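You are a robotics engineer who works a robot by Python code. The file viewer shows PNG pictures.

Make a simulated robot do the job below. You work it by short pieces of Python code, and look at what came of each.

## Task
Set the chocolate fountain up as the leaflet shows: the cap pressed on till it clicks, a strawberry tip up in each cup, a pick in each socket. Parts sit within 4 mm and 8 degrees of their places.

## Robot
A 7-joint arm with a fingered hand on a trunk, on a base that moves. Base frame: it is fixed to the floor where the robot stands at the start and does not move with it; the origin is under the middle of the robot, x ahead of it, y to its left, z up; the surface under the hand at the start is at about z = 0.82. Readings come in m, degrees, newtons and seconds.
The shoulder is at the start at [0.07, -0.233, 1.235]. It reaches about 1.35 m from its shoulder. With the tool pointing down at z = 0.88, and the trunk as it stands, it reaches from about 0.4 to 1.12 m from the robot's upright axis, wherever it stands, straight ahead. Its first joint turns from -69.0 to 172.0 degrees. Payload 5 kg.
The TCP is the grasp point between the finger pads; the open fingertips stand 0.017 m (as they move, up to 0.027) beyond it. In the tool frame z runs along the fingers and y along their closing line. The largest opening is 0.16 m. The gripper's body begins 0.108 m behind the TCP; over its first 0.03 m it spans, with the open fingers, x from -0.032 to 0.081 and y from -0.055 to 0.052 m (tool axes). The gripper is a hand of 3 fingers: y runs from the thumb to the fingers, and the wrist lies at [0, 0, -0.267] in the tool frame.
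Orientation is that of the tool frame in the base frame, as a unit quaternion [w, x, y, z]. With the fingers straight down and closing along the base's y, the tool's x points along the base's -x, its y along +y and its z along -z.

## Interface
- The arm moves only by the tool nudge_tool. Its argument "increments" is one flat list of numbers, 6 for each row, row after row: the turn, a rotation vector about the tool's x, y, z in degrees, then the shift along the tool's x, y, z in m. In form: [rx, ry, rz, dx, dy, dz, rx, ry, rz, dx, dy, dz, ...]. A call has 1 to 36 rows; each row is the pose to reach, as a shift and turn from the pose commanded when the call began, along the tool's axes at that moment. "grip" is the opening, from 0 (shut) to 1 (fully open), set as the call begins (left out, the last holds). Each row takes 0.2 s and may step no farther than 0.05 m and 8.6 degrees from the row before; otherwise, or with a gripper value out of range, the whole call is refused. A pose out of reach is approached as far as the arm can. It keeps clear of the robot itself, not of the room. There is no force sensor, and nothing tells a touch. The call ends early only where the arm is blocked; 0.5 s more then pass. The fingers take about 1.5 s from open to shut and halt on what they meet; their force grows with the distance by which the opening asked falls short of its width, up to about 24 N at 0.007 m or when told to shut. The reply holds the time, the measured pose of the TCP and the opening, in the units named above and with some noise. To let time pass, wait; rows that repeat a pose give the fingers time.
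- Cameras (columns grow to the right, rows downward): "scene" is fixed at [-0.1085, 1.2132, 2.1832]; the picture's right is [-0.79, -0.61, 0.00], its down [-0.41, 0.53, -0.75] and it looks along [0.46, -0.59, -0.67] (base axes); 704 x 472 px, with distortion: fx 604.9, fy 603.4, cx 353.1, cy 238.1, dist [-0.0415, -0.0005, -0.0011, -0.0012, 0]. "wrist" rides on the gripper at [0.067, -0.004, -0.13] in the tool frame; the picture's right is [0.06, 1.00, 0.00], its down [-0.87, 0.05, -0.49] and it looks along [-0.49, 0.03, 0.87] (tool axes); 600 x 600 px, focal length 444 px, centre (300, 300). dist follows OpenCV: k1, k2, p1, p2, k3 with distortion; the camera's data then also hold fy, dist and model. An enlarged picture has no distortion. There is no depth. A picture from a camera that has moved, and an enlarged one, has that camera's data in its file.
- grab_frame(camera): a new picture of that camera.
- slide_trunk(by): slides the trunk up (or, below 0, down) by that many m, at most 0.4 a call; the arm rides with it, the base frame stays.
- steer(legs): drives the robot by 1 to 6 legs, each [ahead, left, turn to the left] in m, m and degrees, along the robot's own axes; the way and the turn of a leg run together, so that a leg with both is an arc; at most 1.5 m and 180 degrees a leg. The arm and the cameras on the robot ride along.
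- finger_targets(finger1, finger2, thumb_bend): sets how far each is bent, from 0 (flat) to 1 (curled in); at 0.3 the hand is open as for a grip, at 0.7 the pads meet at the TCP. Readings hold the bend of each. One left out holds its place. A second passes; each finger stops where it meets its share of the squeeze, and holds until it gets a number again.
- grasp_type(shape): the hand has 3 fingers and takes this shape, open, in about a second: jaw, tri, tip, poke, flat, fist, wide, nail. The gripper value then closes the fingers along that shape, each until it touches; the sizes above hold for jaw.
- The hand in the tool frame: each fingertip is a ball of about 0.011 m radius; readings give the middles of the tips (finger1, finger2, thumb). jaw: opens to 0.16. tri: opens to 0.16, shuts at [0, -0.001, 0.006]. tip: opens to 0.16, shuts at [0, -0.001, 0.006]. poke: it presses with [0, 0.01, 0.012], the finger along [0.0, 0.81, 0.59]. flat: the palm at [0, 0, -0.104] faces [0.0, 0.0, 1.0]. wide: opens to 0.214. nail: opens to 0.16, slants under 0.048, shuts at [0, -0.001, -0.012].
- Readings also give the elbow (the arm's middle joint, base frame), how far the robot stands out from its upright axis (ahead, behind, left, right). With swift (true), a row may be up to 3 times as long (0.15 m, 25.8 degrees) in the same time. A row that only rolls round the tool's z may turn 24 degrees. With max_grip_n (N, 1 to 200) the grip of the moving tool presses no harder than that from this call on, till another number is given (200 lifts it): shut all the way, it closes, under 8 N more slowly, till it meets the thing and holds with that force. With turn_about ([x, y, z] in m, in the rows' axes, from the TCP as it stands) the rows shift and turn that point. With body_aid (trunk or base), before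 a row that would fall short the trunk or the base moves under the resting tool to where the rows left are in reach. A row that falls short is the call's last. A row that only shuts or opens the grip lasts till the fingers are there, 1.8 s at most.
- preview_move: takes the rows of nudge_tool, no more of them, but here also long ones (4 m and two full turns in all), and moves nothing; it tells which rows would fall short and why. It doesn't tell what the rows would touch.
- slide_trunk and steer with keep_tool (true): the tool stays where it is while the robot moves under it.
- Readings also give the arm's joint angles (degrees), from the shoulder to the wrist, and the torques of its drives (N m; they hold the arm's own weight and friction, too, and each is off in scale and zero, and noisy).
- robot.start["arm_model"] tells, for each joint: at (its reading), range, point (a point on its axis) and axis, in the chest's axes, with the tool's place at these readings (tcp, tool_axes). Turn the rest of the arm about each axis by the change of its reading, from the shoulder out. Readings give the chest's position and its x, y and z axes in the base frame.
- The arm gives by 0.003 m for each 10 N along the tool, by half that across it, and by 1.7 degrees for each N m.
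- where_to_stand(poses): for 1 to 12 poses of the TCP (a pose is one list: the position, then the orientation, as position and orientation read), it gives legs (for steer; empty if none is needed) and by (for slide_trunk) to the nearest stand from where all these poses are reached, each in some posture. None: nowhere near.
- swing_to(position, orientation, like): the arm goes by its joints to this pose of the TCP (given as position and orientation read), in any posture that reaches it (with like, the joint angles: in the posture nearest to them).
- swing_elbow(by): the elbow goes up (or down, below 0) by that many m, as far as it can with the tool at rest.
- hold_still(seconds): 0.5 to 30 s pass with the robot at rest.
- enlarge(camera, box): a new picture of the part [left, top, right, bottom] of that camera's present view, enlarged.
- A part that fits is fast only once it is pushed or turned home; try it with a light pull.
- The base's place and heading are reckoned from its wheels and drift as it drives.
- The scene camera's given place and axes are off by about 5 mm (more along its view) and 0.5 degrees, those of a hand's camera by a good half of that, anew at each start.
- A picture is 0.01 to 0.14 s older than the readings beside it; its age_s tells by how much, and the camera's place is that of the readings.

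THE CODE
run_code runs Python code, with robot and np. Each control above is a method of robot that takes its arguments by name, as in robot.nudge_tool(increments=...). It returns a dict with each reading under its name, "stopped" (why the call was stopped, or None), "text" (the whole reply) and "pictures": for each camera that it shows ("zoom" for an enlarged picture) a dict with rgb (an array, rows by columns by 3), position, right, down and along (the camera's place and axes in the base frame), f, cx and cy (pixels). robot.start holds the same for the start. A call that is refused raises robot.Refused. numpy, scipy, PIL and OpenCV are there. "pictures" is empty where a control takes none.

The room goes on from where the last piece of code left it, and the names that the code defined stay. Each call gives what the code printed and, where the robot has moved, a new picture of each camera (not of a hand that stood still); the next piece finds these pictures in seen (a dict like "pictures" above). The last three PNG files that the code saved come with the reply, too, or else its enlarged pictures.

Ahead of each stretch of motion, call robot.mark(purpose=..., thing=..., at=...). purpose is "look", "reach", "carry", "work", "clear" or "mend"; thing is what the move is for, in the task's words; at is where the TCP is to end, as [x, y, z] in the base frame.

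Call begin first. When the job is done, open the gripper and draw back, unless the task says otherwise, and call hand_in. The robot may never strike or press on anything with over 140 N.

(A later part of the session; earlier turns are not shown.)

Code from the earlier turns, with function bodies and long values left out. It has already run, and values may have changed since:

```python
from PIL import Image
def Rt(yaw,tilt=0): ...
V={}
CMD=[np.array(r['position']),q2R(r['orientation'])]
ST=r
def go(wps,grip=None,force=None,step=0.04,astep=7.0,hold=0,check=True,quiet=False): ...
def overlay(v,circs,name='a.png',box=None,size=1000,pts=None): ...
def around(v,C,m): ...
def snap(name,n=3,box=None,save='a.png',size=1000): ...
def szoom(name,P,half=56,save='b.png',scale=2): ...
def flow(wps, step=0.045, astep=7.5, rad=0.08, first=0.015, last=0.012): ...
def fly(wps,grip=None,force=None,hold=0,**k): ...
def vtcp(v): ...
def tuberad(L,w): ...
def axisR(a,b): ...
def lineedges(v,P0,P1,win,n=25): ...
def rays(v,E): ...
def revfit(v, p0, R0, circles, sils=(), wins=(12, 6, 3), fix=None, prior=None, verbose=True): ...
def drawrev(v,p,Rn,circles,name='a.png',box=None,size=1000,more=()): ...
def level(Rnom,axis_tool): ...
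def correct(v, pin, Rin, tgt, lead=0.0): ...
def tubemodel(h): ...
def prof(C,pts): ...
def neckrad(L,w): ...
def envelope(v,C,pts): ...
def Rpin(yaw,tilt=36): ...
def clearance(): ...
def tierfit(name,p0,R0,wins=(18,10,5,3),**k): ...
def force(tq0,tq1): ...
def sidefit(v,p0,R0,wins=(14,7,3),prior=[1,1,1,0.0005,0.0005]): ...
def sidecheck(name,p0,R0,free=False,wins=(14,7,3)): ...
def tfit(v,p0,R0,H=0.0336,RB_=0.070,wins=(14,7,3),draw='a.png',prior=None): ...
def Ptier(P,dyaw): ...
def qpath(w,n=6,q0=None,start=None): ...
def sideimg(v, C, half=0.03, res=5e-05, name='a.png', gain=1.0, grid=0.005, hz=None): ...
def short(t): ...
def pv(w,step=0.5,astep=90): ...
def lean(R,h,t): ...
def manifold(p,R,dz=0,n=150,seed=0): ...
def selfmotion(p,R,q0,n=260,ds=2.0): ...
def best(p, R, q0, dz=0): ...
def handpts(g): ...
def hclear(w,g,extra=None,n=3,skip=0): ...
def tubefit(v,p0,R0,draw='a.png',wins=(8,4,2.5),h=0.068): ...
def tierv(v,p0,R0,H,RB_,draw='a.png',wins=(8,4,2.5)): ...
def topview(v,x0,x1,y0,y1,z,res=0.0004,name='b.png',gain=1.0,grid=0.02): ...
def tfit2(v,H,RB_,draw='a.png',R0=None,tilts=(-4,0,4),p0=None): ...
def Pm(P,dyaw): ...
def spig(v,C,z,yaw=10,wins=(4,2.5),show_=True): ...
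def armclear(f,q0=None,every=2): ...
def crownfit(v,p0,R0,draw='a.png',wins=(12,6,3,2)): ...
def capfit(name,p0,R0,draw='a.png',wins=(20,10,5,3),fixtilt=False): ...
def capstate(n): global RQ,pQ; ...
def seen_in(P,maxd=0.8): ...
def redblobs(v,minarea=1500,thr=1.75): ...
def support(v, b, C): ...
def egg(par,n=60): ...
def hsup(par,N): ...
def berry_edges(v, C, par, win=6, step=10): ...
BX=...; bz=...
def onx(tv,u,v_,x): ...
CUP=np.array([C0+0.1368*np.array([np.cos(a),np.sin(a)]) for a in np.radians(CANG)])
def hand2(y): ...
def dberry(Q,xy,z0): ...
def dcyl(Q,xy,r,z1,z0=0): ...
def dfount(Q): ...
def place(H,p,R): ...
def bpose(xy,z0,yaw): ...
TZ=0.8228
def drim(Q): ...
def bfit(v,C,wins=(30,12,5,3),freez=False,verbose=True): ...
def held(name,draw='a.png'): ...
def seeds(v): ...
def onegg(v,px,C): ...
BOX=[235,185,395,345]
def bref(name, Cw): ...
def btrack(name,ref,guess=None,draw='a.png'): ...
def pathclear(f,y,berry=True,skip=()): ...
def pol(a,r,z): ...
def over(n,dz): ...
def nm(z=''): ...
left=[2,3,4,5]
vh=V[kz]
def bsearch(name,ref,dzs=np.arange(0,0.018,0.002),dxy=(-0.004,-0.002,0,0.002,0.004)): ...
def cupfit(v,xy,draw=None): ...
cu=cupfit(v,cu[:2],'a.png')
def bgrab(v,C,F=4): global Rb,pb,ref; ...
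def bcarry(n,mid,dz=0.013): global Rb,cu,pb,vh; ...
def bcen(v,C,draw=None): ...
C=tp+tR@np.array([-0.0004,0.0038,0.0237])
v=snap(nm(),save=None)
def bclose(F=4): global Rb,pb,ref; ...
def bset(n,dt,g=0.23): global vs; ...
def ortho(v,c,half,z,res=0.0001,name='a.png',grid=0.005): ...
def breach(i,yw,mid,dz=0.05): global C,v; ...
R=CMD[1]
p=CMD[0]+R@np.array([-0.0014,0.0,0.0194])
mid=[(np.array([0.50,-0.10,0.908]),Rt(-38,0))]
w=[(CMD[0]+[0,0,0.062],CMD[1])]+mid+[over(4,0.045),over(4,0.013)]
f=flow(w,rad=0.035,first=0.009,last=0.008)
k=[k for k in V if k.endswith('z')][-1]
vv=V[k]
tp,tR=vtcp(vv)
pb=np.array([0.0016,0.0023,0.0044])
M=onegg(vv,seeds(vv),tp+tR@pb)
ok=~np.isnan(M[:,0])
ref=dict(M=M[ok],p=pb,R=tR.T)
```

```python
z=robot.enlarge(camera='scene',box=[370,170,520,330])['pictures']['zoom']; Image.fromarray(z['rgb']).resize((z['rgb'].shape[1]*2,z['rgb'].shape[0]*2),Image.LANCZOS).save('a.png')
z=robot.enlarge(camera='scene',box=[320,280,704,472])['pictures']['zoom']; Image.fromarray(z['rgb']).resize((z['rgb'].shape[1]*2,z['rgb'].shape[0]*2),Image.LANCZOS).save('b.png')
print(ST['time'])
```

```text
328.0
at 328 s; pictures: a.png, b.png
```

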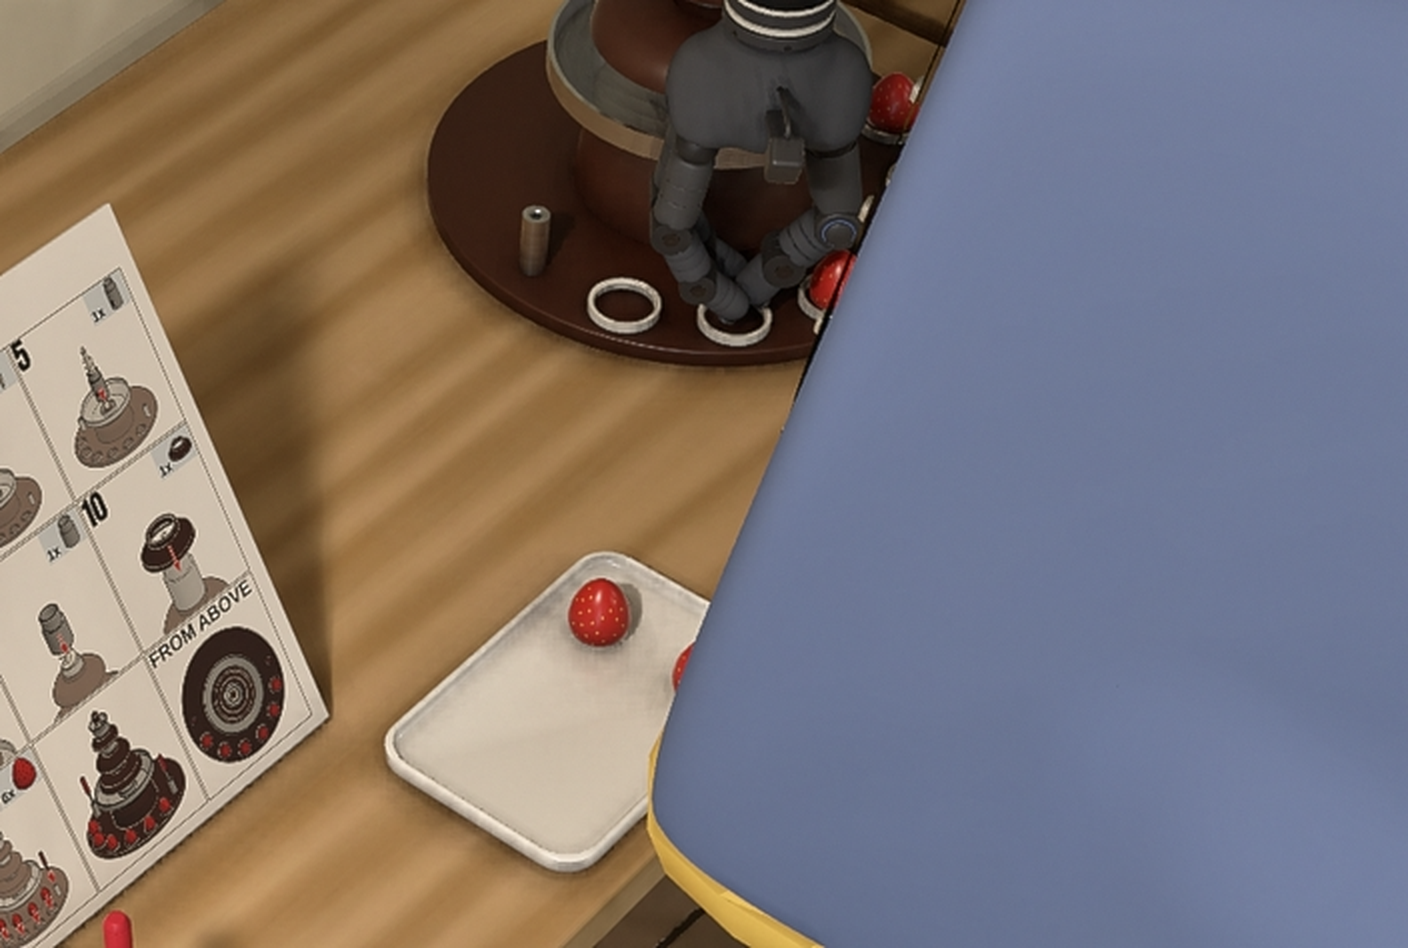

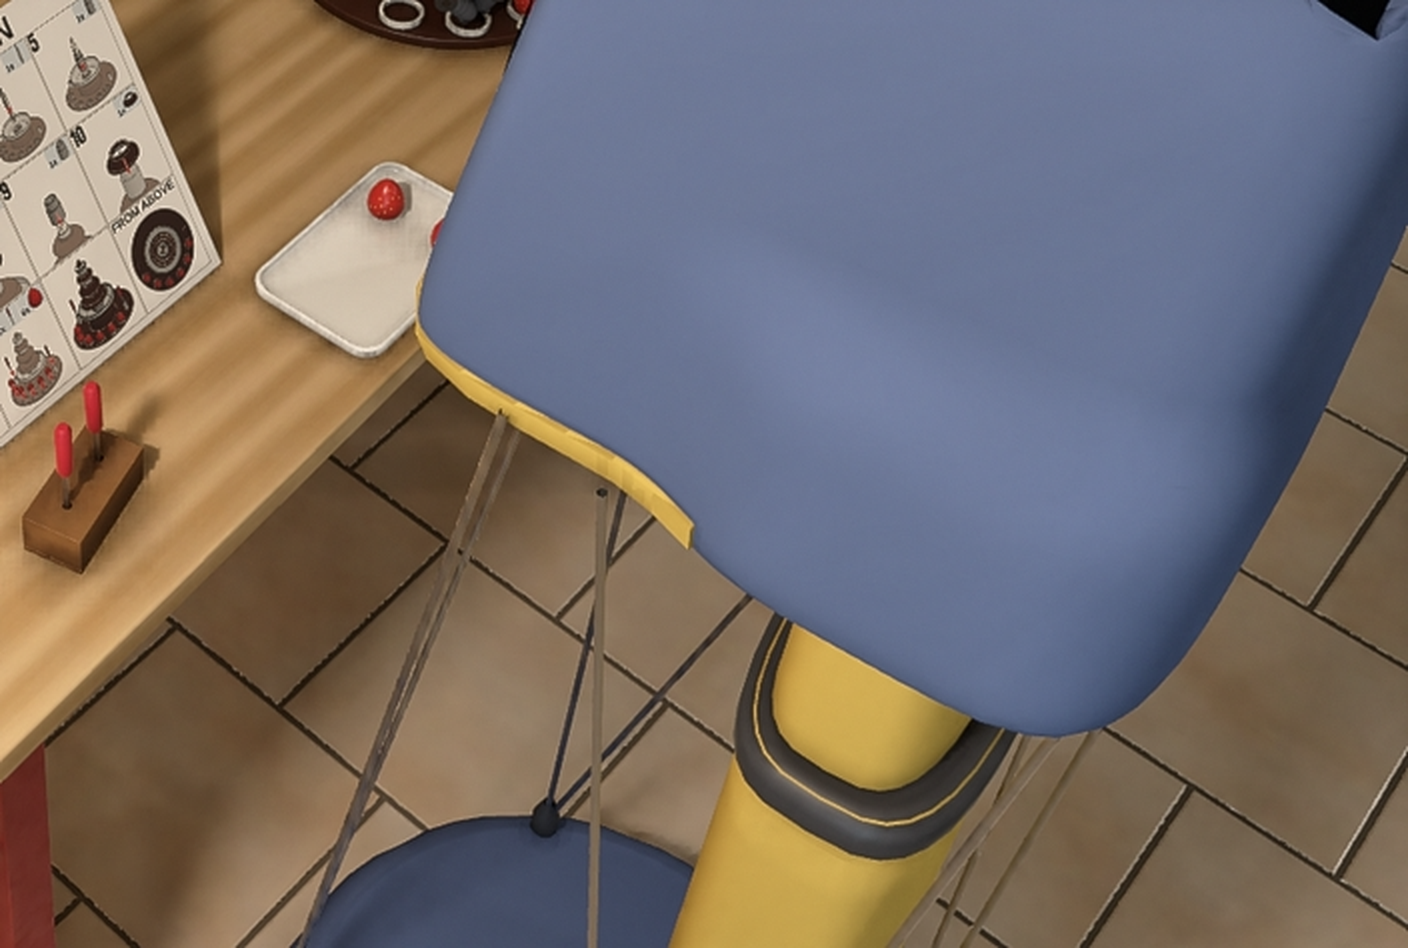

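```python
s=szoom('s211',np.r_[0.47,0.03,0.84],half=58,save=None)
overlay(s,[(np.r_[BX[5],0.835],0.0167),(np.r_[BX[4],0.835],0.0167),(np.r_[BX[5],0.857],0.003),(np.r_[BX[4],0.857],0.003)],'a.png',size=1400)
```

```text
at 328 s; pictures: a.png
```

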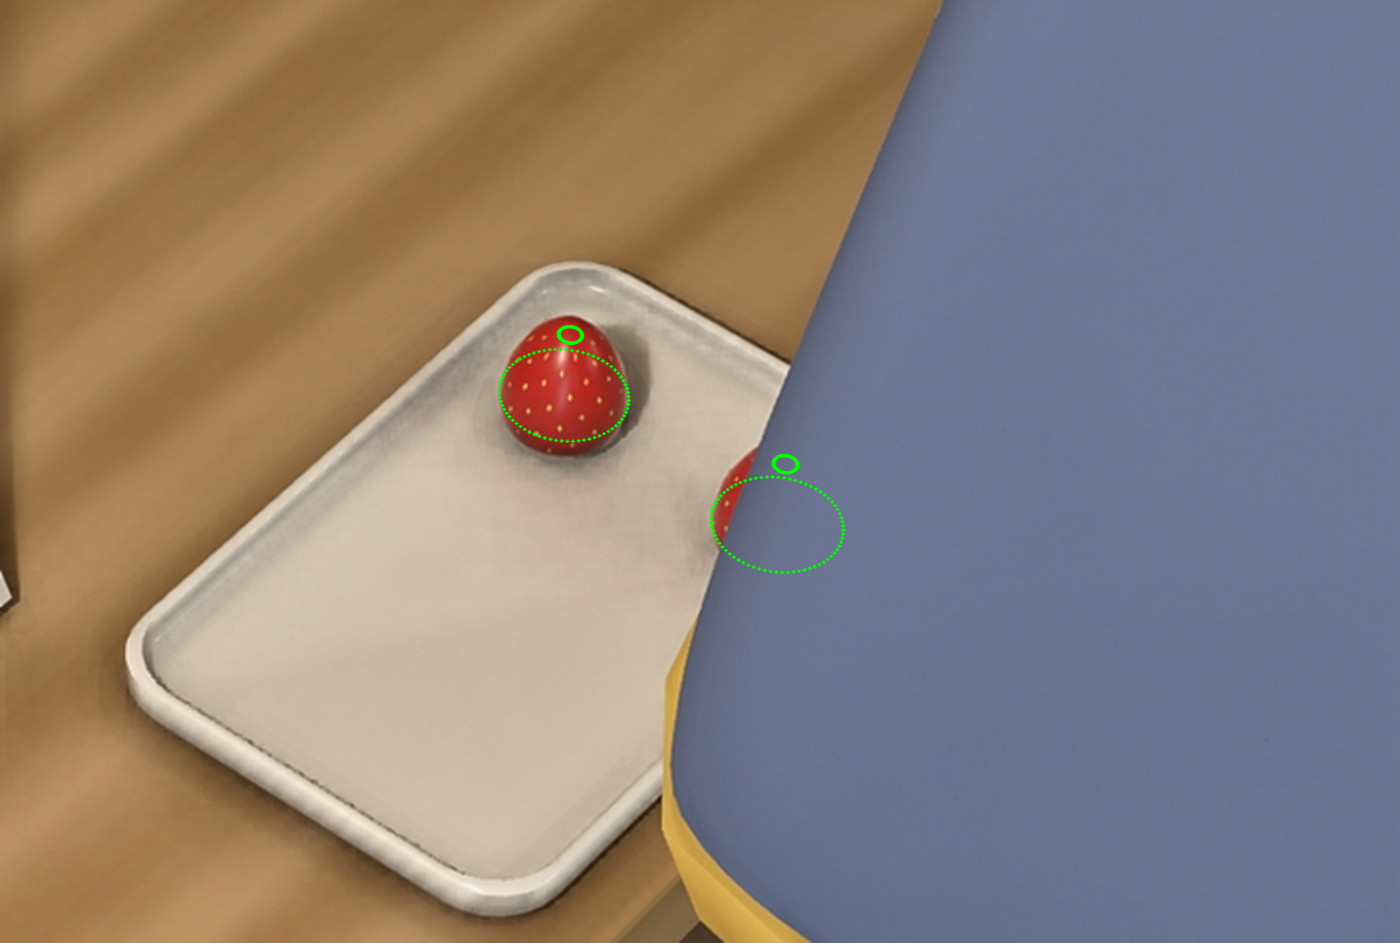

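```python
left.append(5); GH=0.0138
def breach(i,yw,mid,dz=0.05,purpose='reach',g=0.22):
    global v,C
    p,R=bpose(BX[i],TZ,yw)
    w=[(CMD[0]+[0,0,dz],CMD[1])]+mid+[(p+[0,0,0.06],R),(p+[0,0,0.0212],R)]
    f=flow(w,rad=0.035,first=0.012,last=0.008); c=pathclear(f,0.0295,berry=False); print(len(f),c); assert c.min()>=0
    robot.mark(purpose=purpose,thing='strawberry',at=list(map(float,p)))
    fly(w,grip=g if ST['width']<0.032 else None,rad=0.035,first=0.012,last=0.008)
    v=snap(nm(),save=None); tp,tR=vtcp(v); P,req=bcen(v,np.r_[BX[i],bz],'b.png'); C=P+tR@[-0.0023,0,0]; print('in tool',tR.T@(C-tp),req)
    overlay(v,[(C-[0,0,0.005],0.0167)],box=around(v,C,0.06),size=800)
breach(5,-18.5,[],dz=0.04,purpose='mend')
```

```text
11 [ 9 17 40 77 86 54 39 27 25 14  9]
t 330.6 stopped None tcp [0.4444 0.0275 0.8632] err mm [-0.4  0.1 -0.6] (read [ 0.2 -0.5 -1.5] ) rot [ 0.03  0.13 -0.23] w 0.0339 bend [0.61, 0.61, 0.62] 
   q [68.5, 53.1, -121.4, 133.2, -59.2, -41.7, 90.5] tq [22.37, 11.21, 12.98, 11.08, 0.43, -0.29, 0.15] tips [[0.0153, 0.0283, 0.0068], [-0.0146, 0.0282, 0.0058], [0.0007, -0.0294, 0.0048]]
in tool [-0.0011  0.0018  0.0234] 0.01562495238644946
at 331 s; pictures: scene, wrist, b.png, a.png
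```

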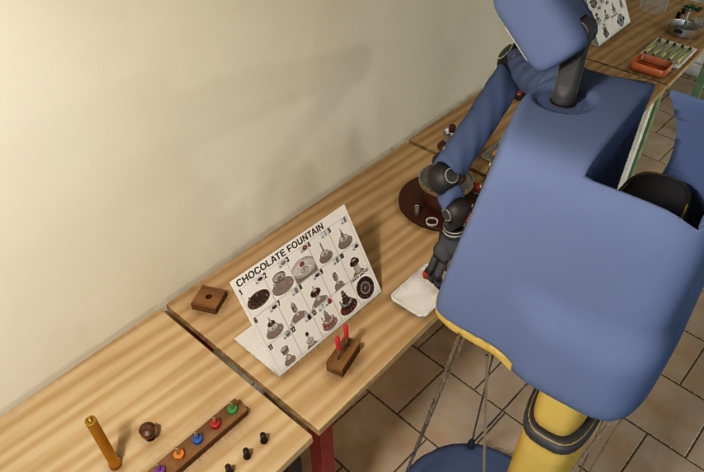

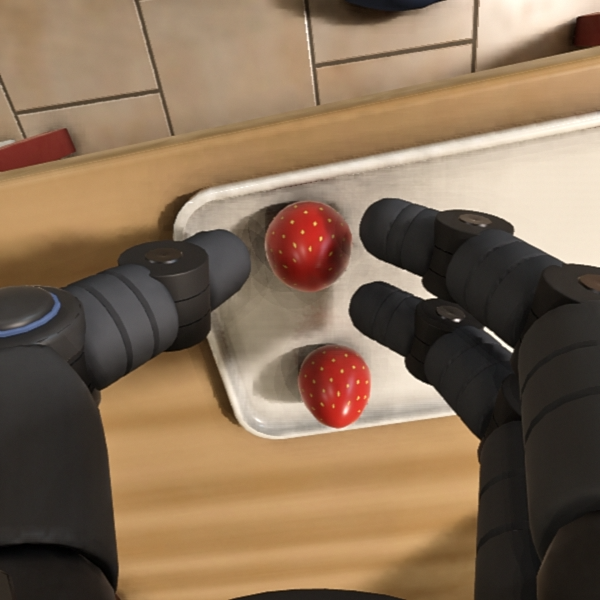

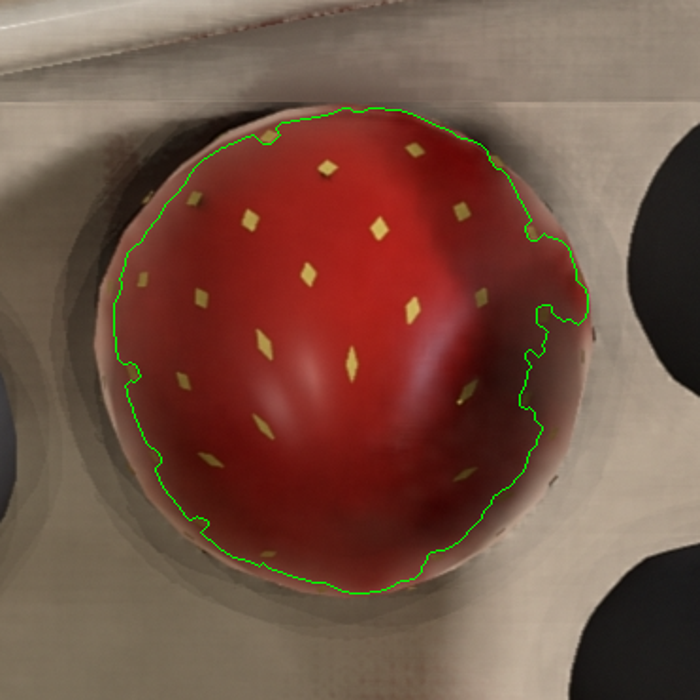

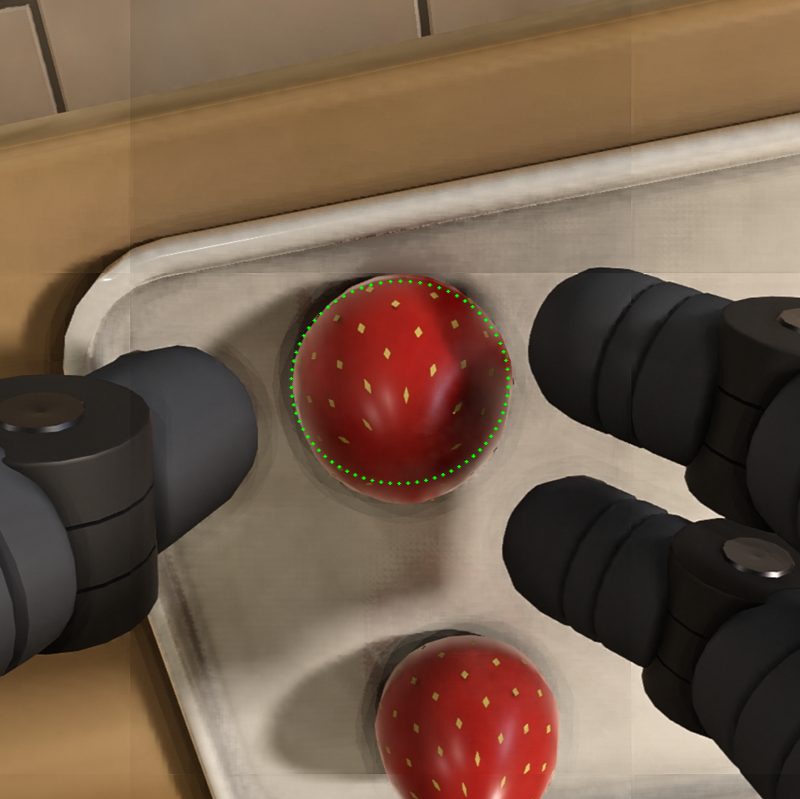

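```python
R=CMD[1]; p=CMD[0]+R@np.array([-0.0009,-0.0002,0.0214])
go([(p+[0,0,0.005],R,0.014),(p,R)])
k=nm('z'); vz=snap(k,n=1,box=BOX,save='b.png',size=600)
```

```text
t 331.5 stopped None tcp [0.4462 0.0273 0.8423] err mm [ 0.6  0.4 -0.1] (read [-0.2 -0.1  0.7] ) rot [ 0.03  0.1  -0.2 ] w 0.0341 bend [0.61, 0.61, 0.61] 
   q [66.6, 53.0, -121.2, 131.1, -57.0, -42.2, 87.8] tq [20.11, 11.11, 11.63, 10.82, 0.7, -0.1, 0.13] tips [[0.015, 0.0272, 0.0067], [-0.0146, 0.0282, 0.0058], [0.0001, -0.03, 0.0056]]
at 331 s; pictures: scene, wrist, b.png
```

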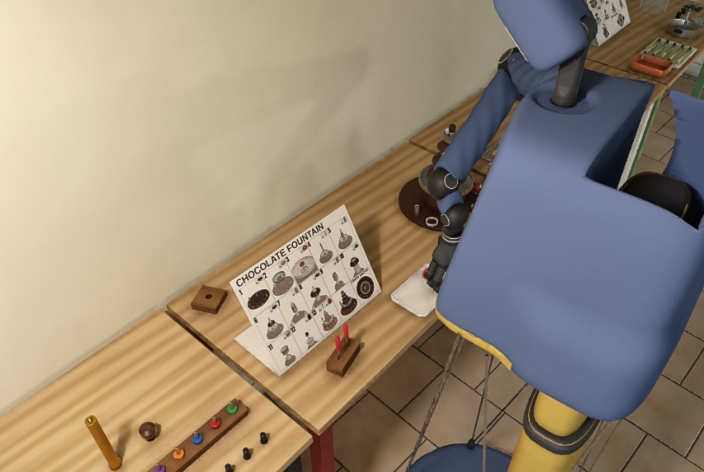

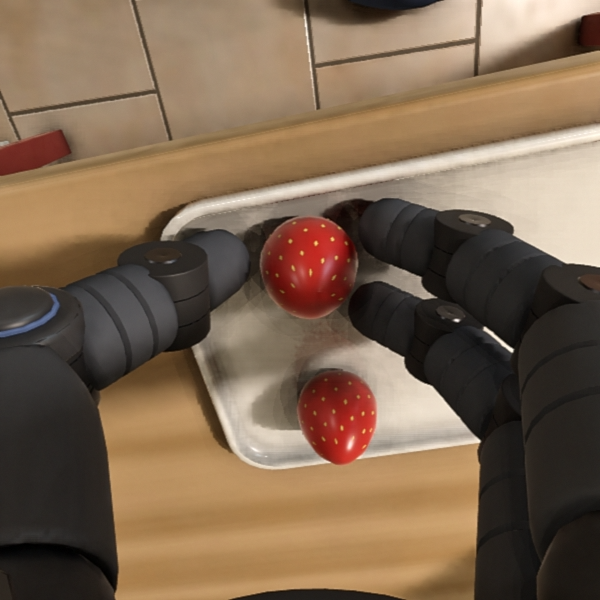

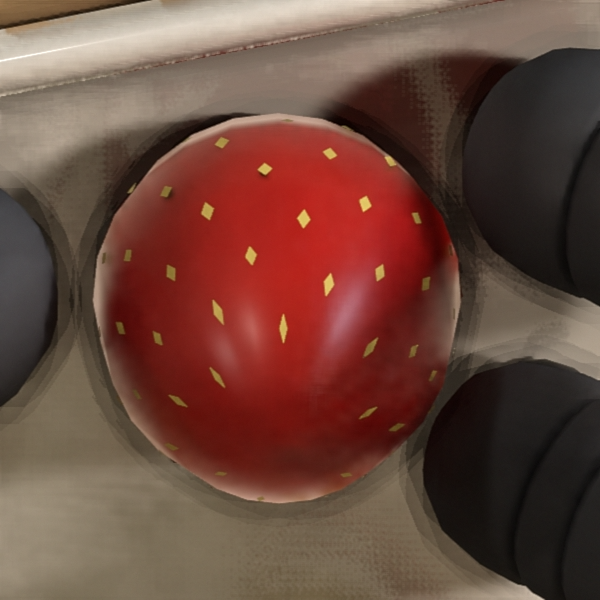

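```python
R=CMD[1]; p=CMD[0]+R@np.array([-0.0002,0,-0.0006])
go([(p,R)],grip=0,force=6,hold=5)
k=nm('z'); vv=snap(k,n=1,box=BOX,save='b.png',size=600); tp,tR=vtcp(vv)
tips=np.array(ST['fingertips']); pb=np.array([0.0,(tips[0,1]+tips[1,1])/4+tips[2,1]/2+0.0032,0.0031])
M=onegg(vv,seeds(vv),tp+tR@pb); ok=~np.isnan(M[:,0]); ref=dict(M=M[ok],p=pb,R=tR.T); print('held',pb.round(4),len(ref['M']))
```

```text
t 332.8 stopped None tcp [0.4469 0.0263 0.8433] err mm [ 1.1 -0.5  0.3] (read [-0.2 -0.9 -0.1] ) rot [ 0.02  0.18 -0.17] w 0.0234 bend [0.64, 0.65, 0.64] 
   q [66.6, 53.0, -121.2, 131.0, -57.0, -42.1, 87.7] tq [20.71, 11.88, 12.55, 10.43, 0.69, -0.32, 0.15] tips [[0.0153, 0.0221, 0.0058], [-0.0145, 0.0205, 0.0059], [0.0003, -0.0241, 0.0054]]
held [0.     0.0018 0.0031] 21
at 333 s; pictures: scene, wrist, b.png
```

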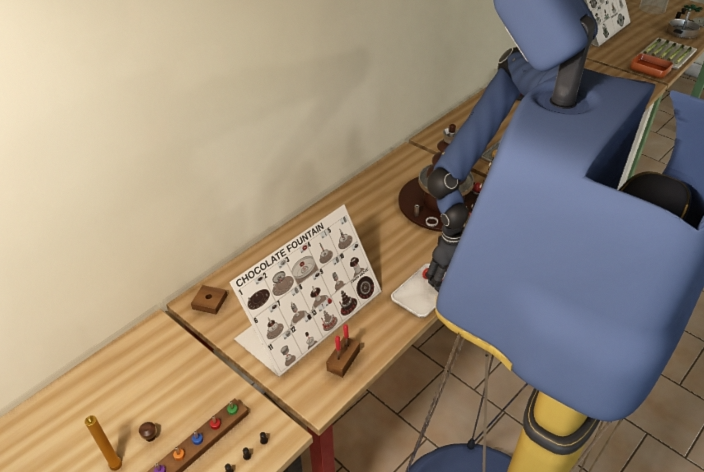

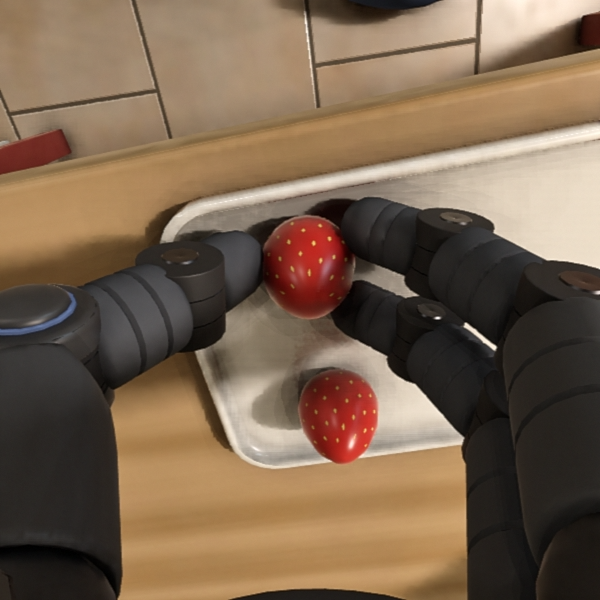

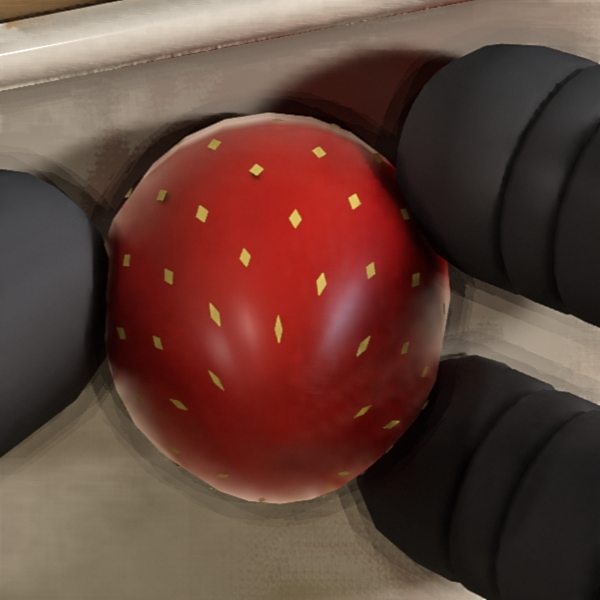

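```python
left.remove(5)
robot.mark(purpose='carry',thing='strawberry',at=list(map(float,over(4,0)[0])))
R=CMD[1]; p=CMD[0].copy()
go([(p+[0,0,0.002],R),(p+[0.0005,0,0.006],R),(p+[0.001,0,0.012],R)])
k=nm('z'); vz=snap(k,n=1,box=BOX,save='b.png',size=600); pb2,Rb=btrack(k,ref,draw=None)
```

```text
t 333.7 stopped None tcp [0.4464 0.0263 0.8543] err mm [-0.4 -0.6 -0.7] (read [ 0.5 -1.  -0.3] ) rot [ 0.17  0.11 -0.13] w 0.0225 bend [0.64, 0.65, 0.64] 
   q [68.2, 53.2, -121.8, 132.3, -57.8, -41.7, 89.0] tq [21.65, 10.41, 12.98, 10.55, 0.38, -0.22, 0.2] tips [[0.0153, 0.0221, 0.0058], [-0.0145, 0.0205, 0.0059], [0.0003, -0.0241, 0.0054]]
 seeds 20 / 21 rms 0.24 in hand [-0.0001  0.002   0.0036] moved mm [-0.1  0.2  0.5] centre [0.4472 0.0281 0.8508] tilt 0.3 [ 0.004 -0.001]
at 334 s; pictures: scene, wrist, b.png
```

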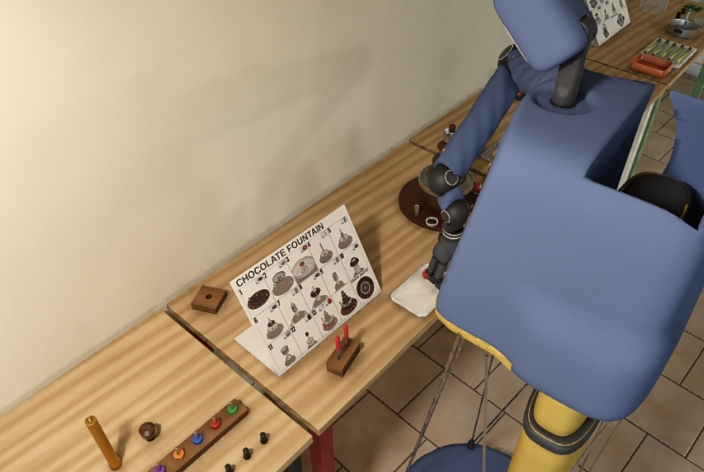

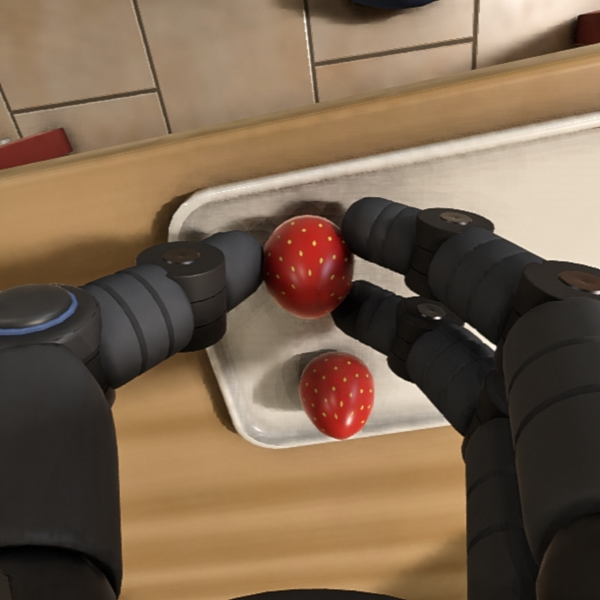

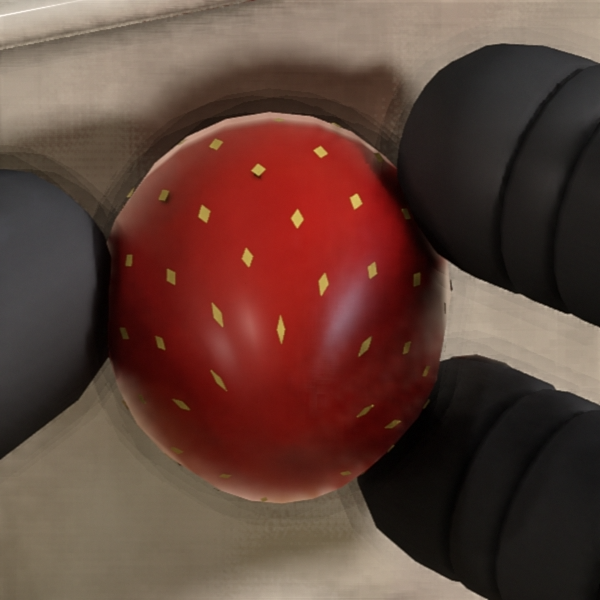

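```python
def bcarry(n,mid,dz=0.013,up=0.05):
    global pb,Rb,cu,vh
    w=[(CMD[0]+[0,0,up],CMD[1])]+mid+[over(n,0.045),over(n,dz)]
    f=flow(w,rad=0.035,first=0.010,last=0.008); c=pathclear(f,0.023); print(len(f),c); assert c.min()>=3
    robot.mark(purpose='carry',thing='strawberry',at=list(map(float,over(n,0)[0])))
    fly(w,rad=0.035,first=0.010,last=0.008)
    k=nm('z'); vz=snap(k,n=1,box=BOX,save='b.png',size=600); pb2,Rb=btrack(k,ref,draw=None)
    vh=snap(nm(),save=None)
    pb=np.r_[pb2[:2],0.5*(pb[2]+pb2[2])]
    cu=cupfit(vh,CUP[n]); tp,tR=vtcp(vh); print('cup - berry, tool axes mm',(tR.T@(cu-tp-tR@pb)*1000).round(1),'cmd',CMD[0],'tp',tp)
    overlay(vh,[(cu,0.0212),(cu+[0,0,0.0048],0.0176)],'a.png',box=around(vh,cu,0.06),size=900)
bcarry(4,[(np.array([0.50,-0.10,0.906]),Rt(-38,0))],dz=0.0138)
```

```text
11 [26 33 37 43 56 82 90 49 17 10 10]
t 336.4 stopped None tcp [ 0.5769 -0.2284  0.8657] err mm [-0.9 -0.  -0.8] (read [ 0.3 -1.  -1.3] ) rot [-0.07 -0.22 -0.11] w 0.0226 bend [0.64, 0.65, 0.64] 
   q [74.6, 75.1, -116.1, 113.8, -52.8, -19.6, 90.6] tq [17.85, 12.94, 17.24, 5.78, 0.49, -0.25, 0.12] tips [[0.0153, 0.0221, 0.0058], [-0.0145, 0.0205, 0.0059], [0.0003, -0.0241, 0.0054]]
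 seeds 20 / 21 rms 0.3 in hand [-0.0002  0.0021  0.0039] moved mm [-0.2  0.3  0.8] centre [ 0.5788 -0.2274  0.8618] tilt 0.3 [0.005 0.001]
cup [ 0.5785 -0.2273  0.8325] 67
cup - berry, tool axes mm [ 0.4 -0.2 29.7] cmd [ 0.5778 -0.2283  0.8665] tp [ 0.5769 -0.2284  0.8657]
at 336 s; pictures: scene, wrist, b.png, a.png
```

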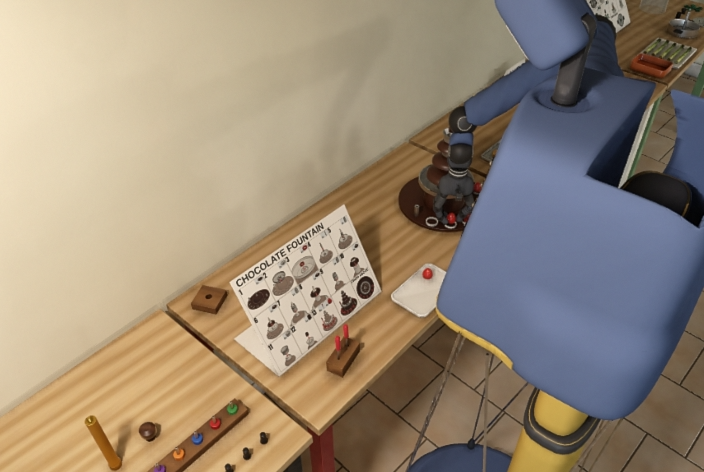

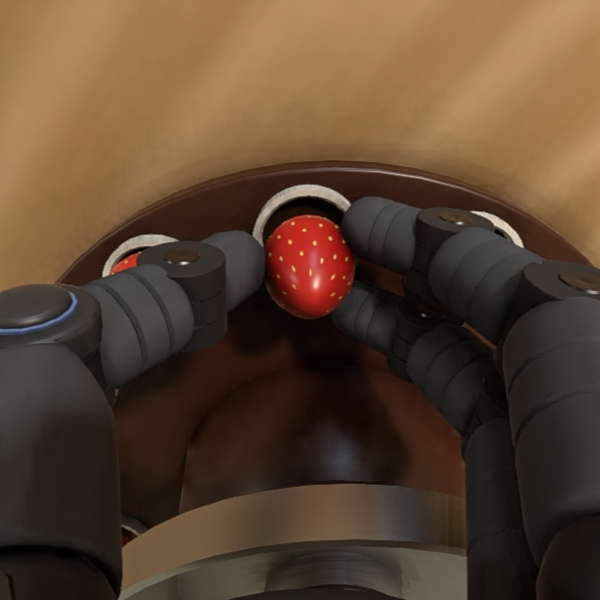

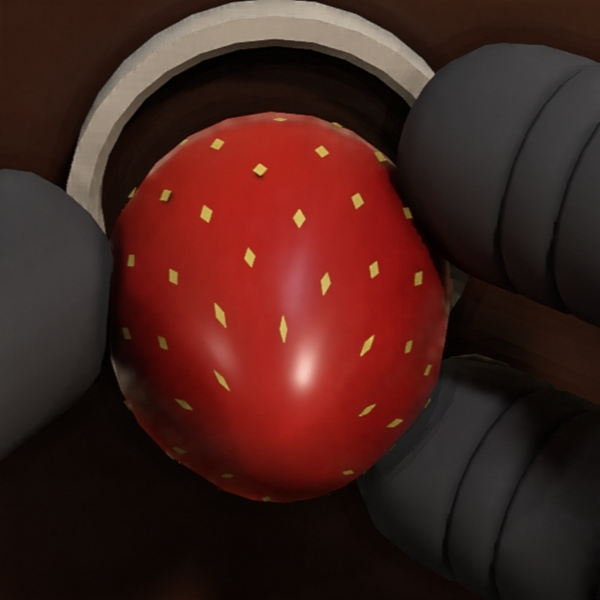

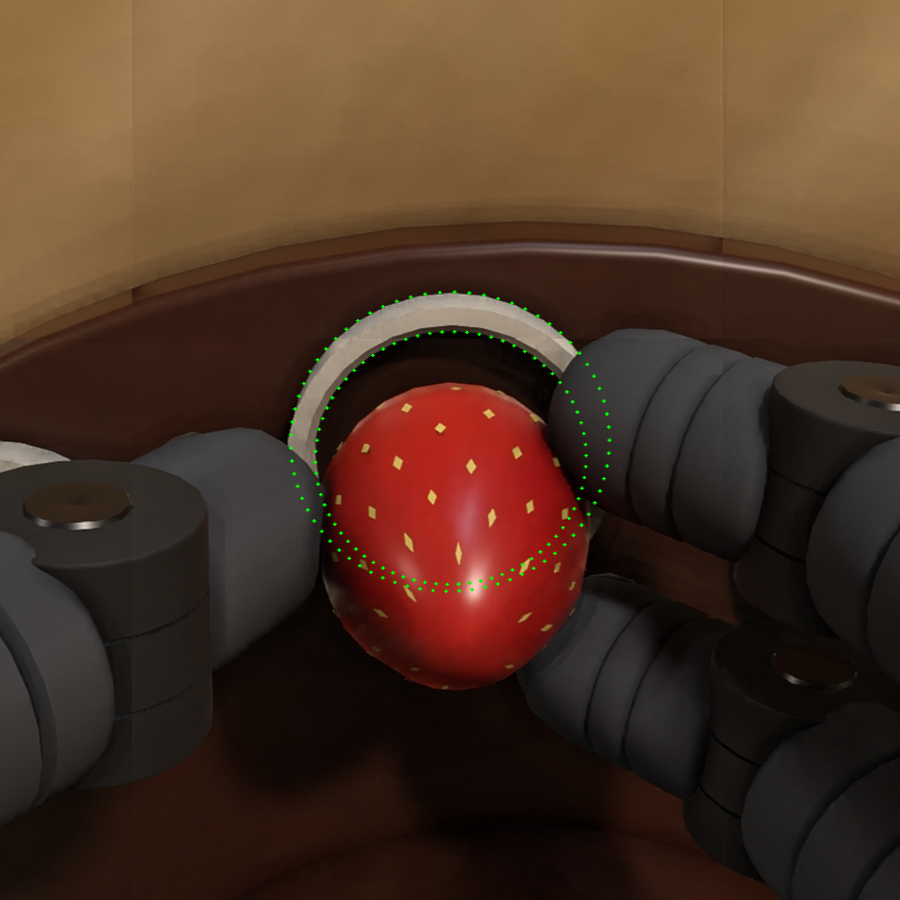

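```python
bset(4,[-0.0001,-0.0004,0.0096],g=0.22)
```

```text
t 337.0 stopped None tcp [ 0.5781 -0.2285  0.8577] err mm [0.5 0.1 0.8] (read [ 0.7 -0.8  1.3] ) rot [-0.08 -0.2   0.01] w 0.0226 bend [0.65, 0.65, 0.64] 
   q [73.8, 74.7, -116.2, 113.2, -51.8, -19.8, 90.1] tq [15.36, 13.03, 15.94, 5.32, 0.64, -0.1, 0.12] tips [[0.0153, 0.0204, 0.0061], [-0.0145, 0.0205, 0.0059], [0.0003, -0.0241, 0.0054]]
t 338.2 stopped None tcp [ 0.5784 -0.2296  0.8566] err mm [ 0.8 -1.  -0.2] (read [ 0.1 -1.7 -0.4] ) rot [-0.12 -0.16  0.03] w 0.0356 bend [0.61, 0.6, 0.61] 
   q [73.7, 74.6, -116.2, 113.1, -51.7, -19.8, 90.1] tq [18.0, 13.88, 17.22, 5.86, 0.3, -0.33, 0.2] tips [[0.0152, 0.028, 0.0062], [-0.0159, 0.03, 0.0065], [-0.0006, -0.0296, 0.0055]]
cup [ 0.5804 -0.2288  0.8325] 67
(np.float64(18.418515837946142), array([0.001 , 0.0018, 0.0051]))
 seeds 20 / 21 rms 1.07 in hand [0.0013 0.0019 0.0034] moved mm [1.3 0.1 0.3] centre [ 0.5793 -0.2275  0.8532] tilt 1.7 [-0.023  0.018]
berry-cup (tool axes) [  1.7  -0.1 -20.7]
at 338 s; pictures: scene, wrist, a.png
```

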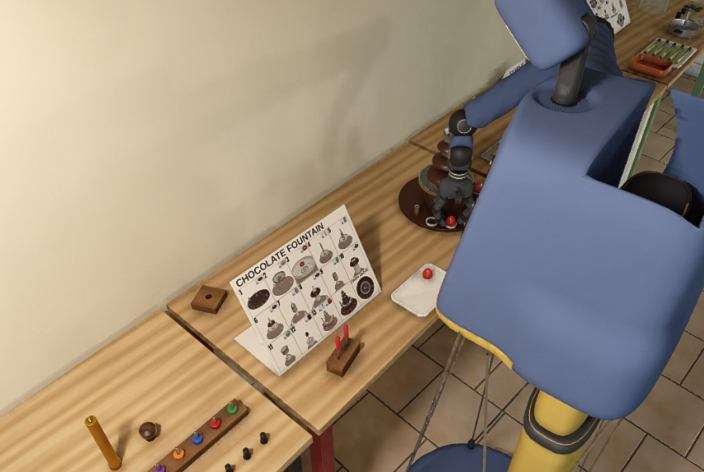

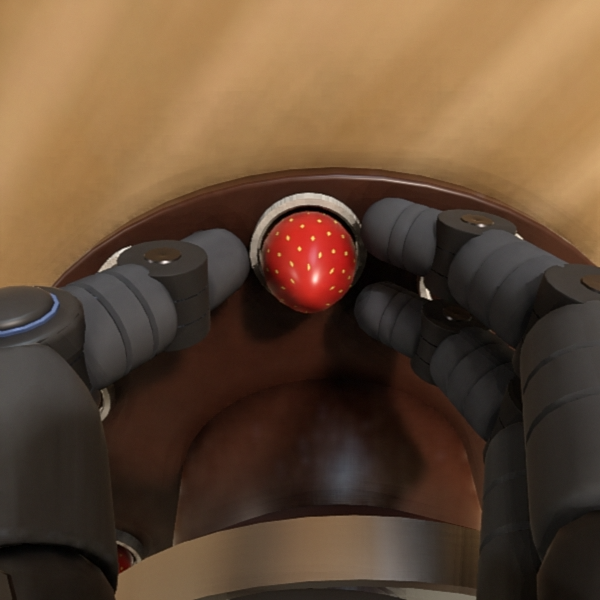

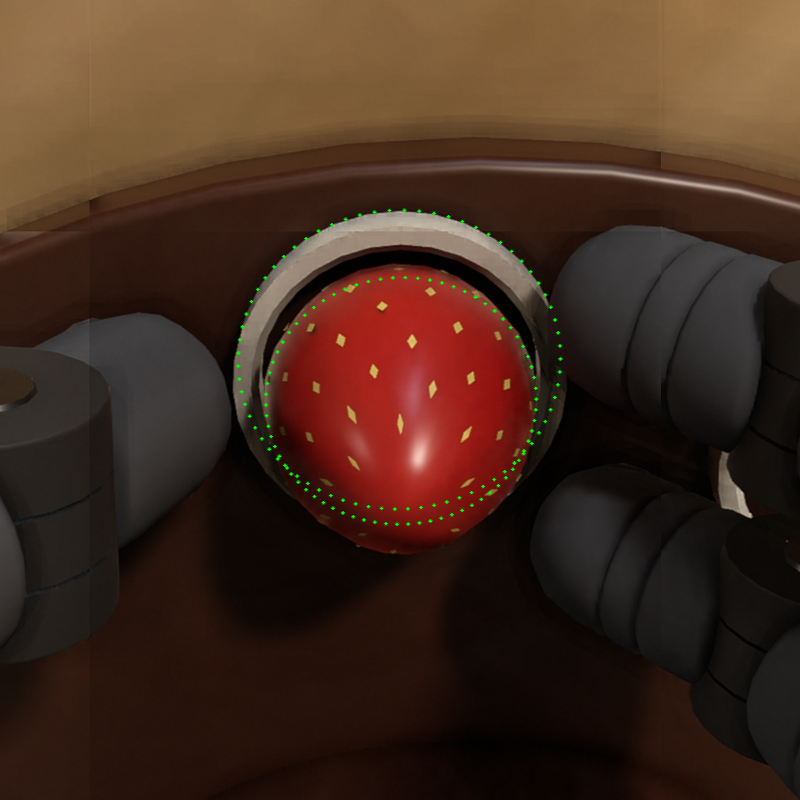

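```python
GH=0.0140
breach(4,0,[],dz=0.045)
```

```text
13 [ 6 15 27 34 49 72 65 43 28 26 25 14  9]
t 341.2 stopped None tcp [0.5155 0.0219 0.8636] err mm [ 1.8  1.4 -0.4] (read [ 1.9  0.7 -1.3] ) rot [-0.04 -0.19 -0.09] w 0.035 bend [0.61, 0.61, 0.61] 
   q [72.4, 52.4, -120.4, 127.7, -58.6, -35.0, 68.3] tq [25.66, 9.31, 14.8, 9.73, 0.42, -0.23, 0.17] tips [[0.0152, 0.028, 0.0062], [-0.0145, 0.028, 0.006], [-0.0006, -0.0296, 0.0055]]
in tool [0.001  0.0026 0.0237] 0.01575248484391979
at 341 s; pictures: scene, wrist, b.png, a.png
```

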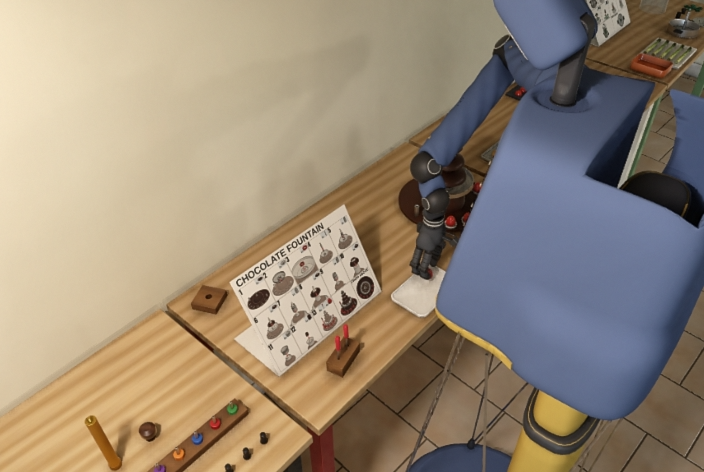

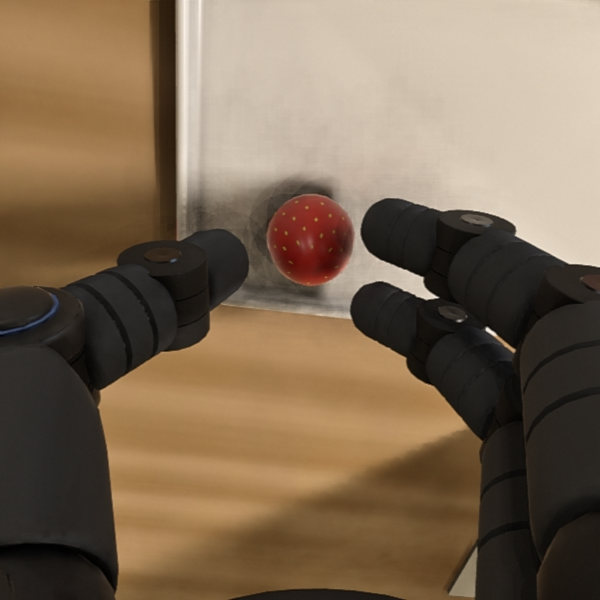

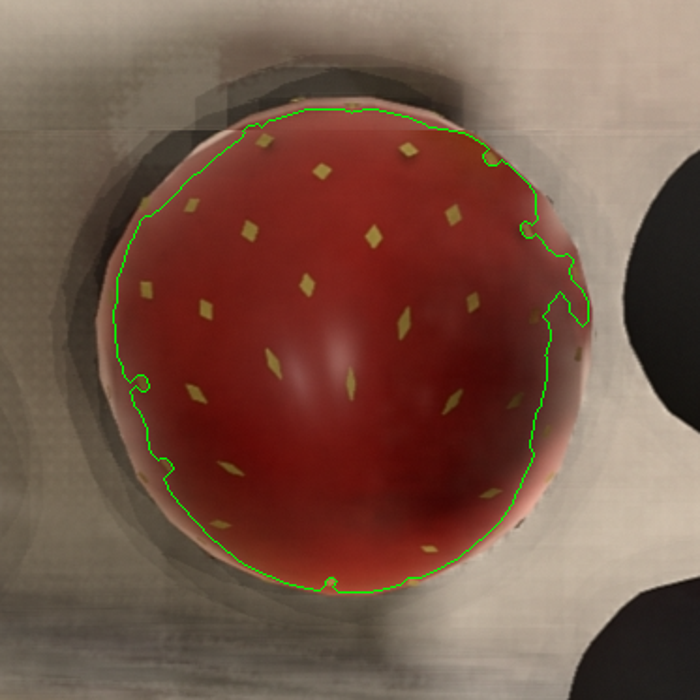

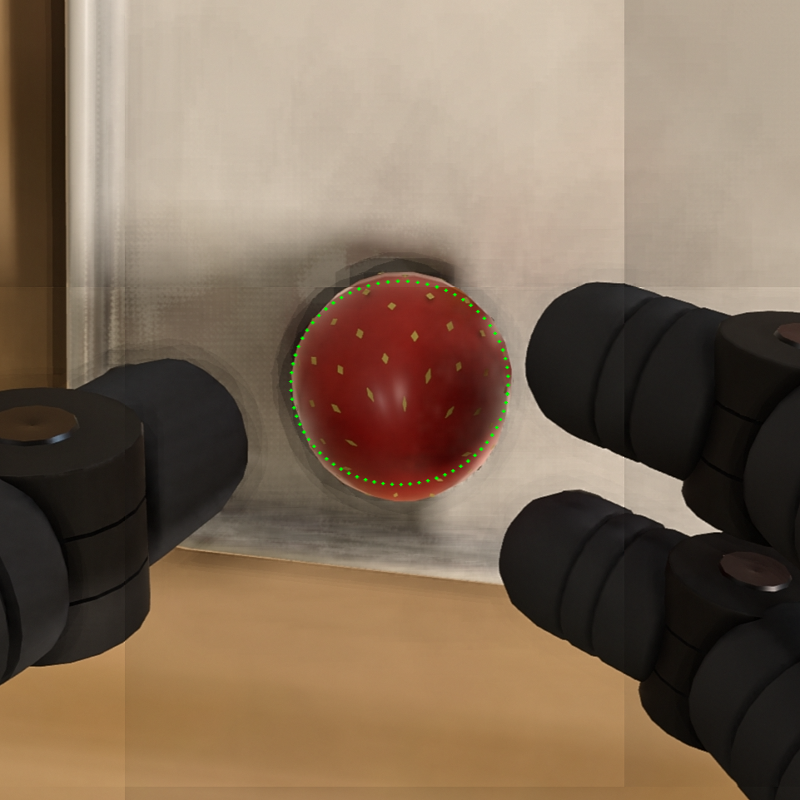

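```python
R=CMD[1]; p=CMD[0]+R@np.array([0.0013,0.0007,0.0210])
go([(p+[0,0,0.005],R,0.014),(p,R)])
k=nm('z'); vz=snap(k,n=1,box=BOX,save='b.png',size=600)
```

```text
t 342.2 stopped None tcp [0.5138 0.0226 0.8442] err mm [1.4 1.4 1.2] (read [0.6 1.3 0.7] ) rot [ 0.01  0.04 -0.1 ] w 0.0355 bend [0.61, 0.61, 0.61] 
   q [70.4, 51.8, -120.3, 125.8, -56.9, -35.8, 66.5] tq [23.32, 10.87, 13.36, 8.67, 0.56, -0.27, 0.18] tips [[0.0152, 0.028, 0.0062], [-0.0145, 0.028, 0.006], [-0.0006, -0.0296, 0.0055]]
at 342 s; pictures: scene, wrist, b.png
```

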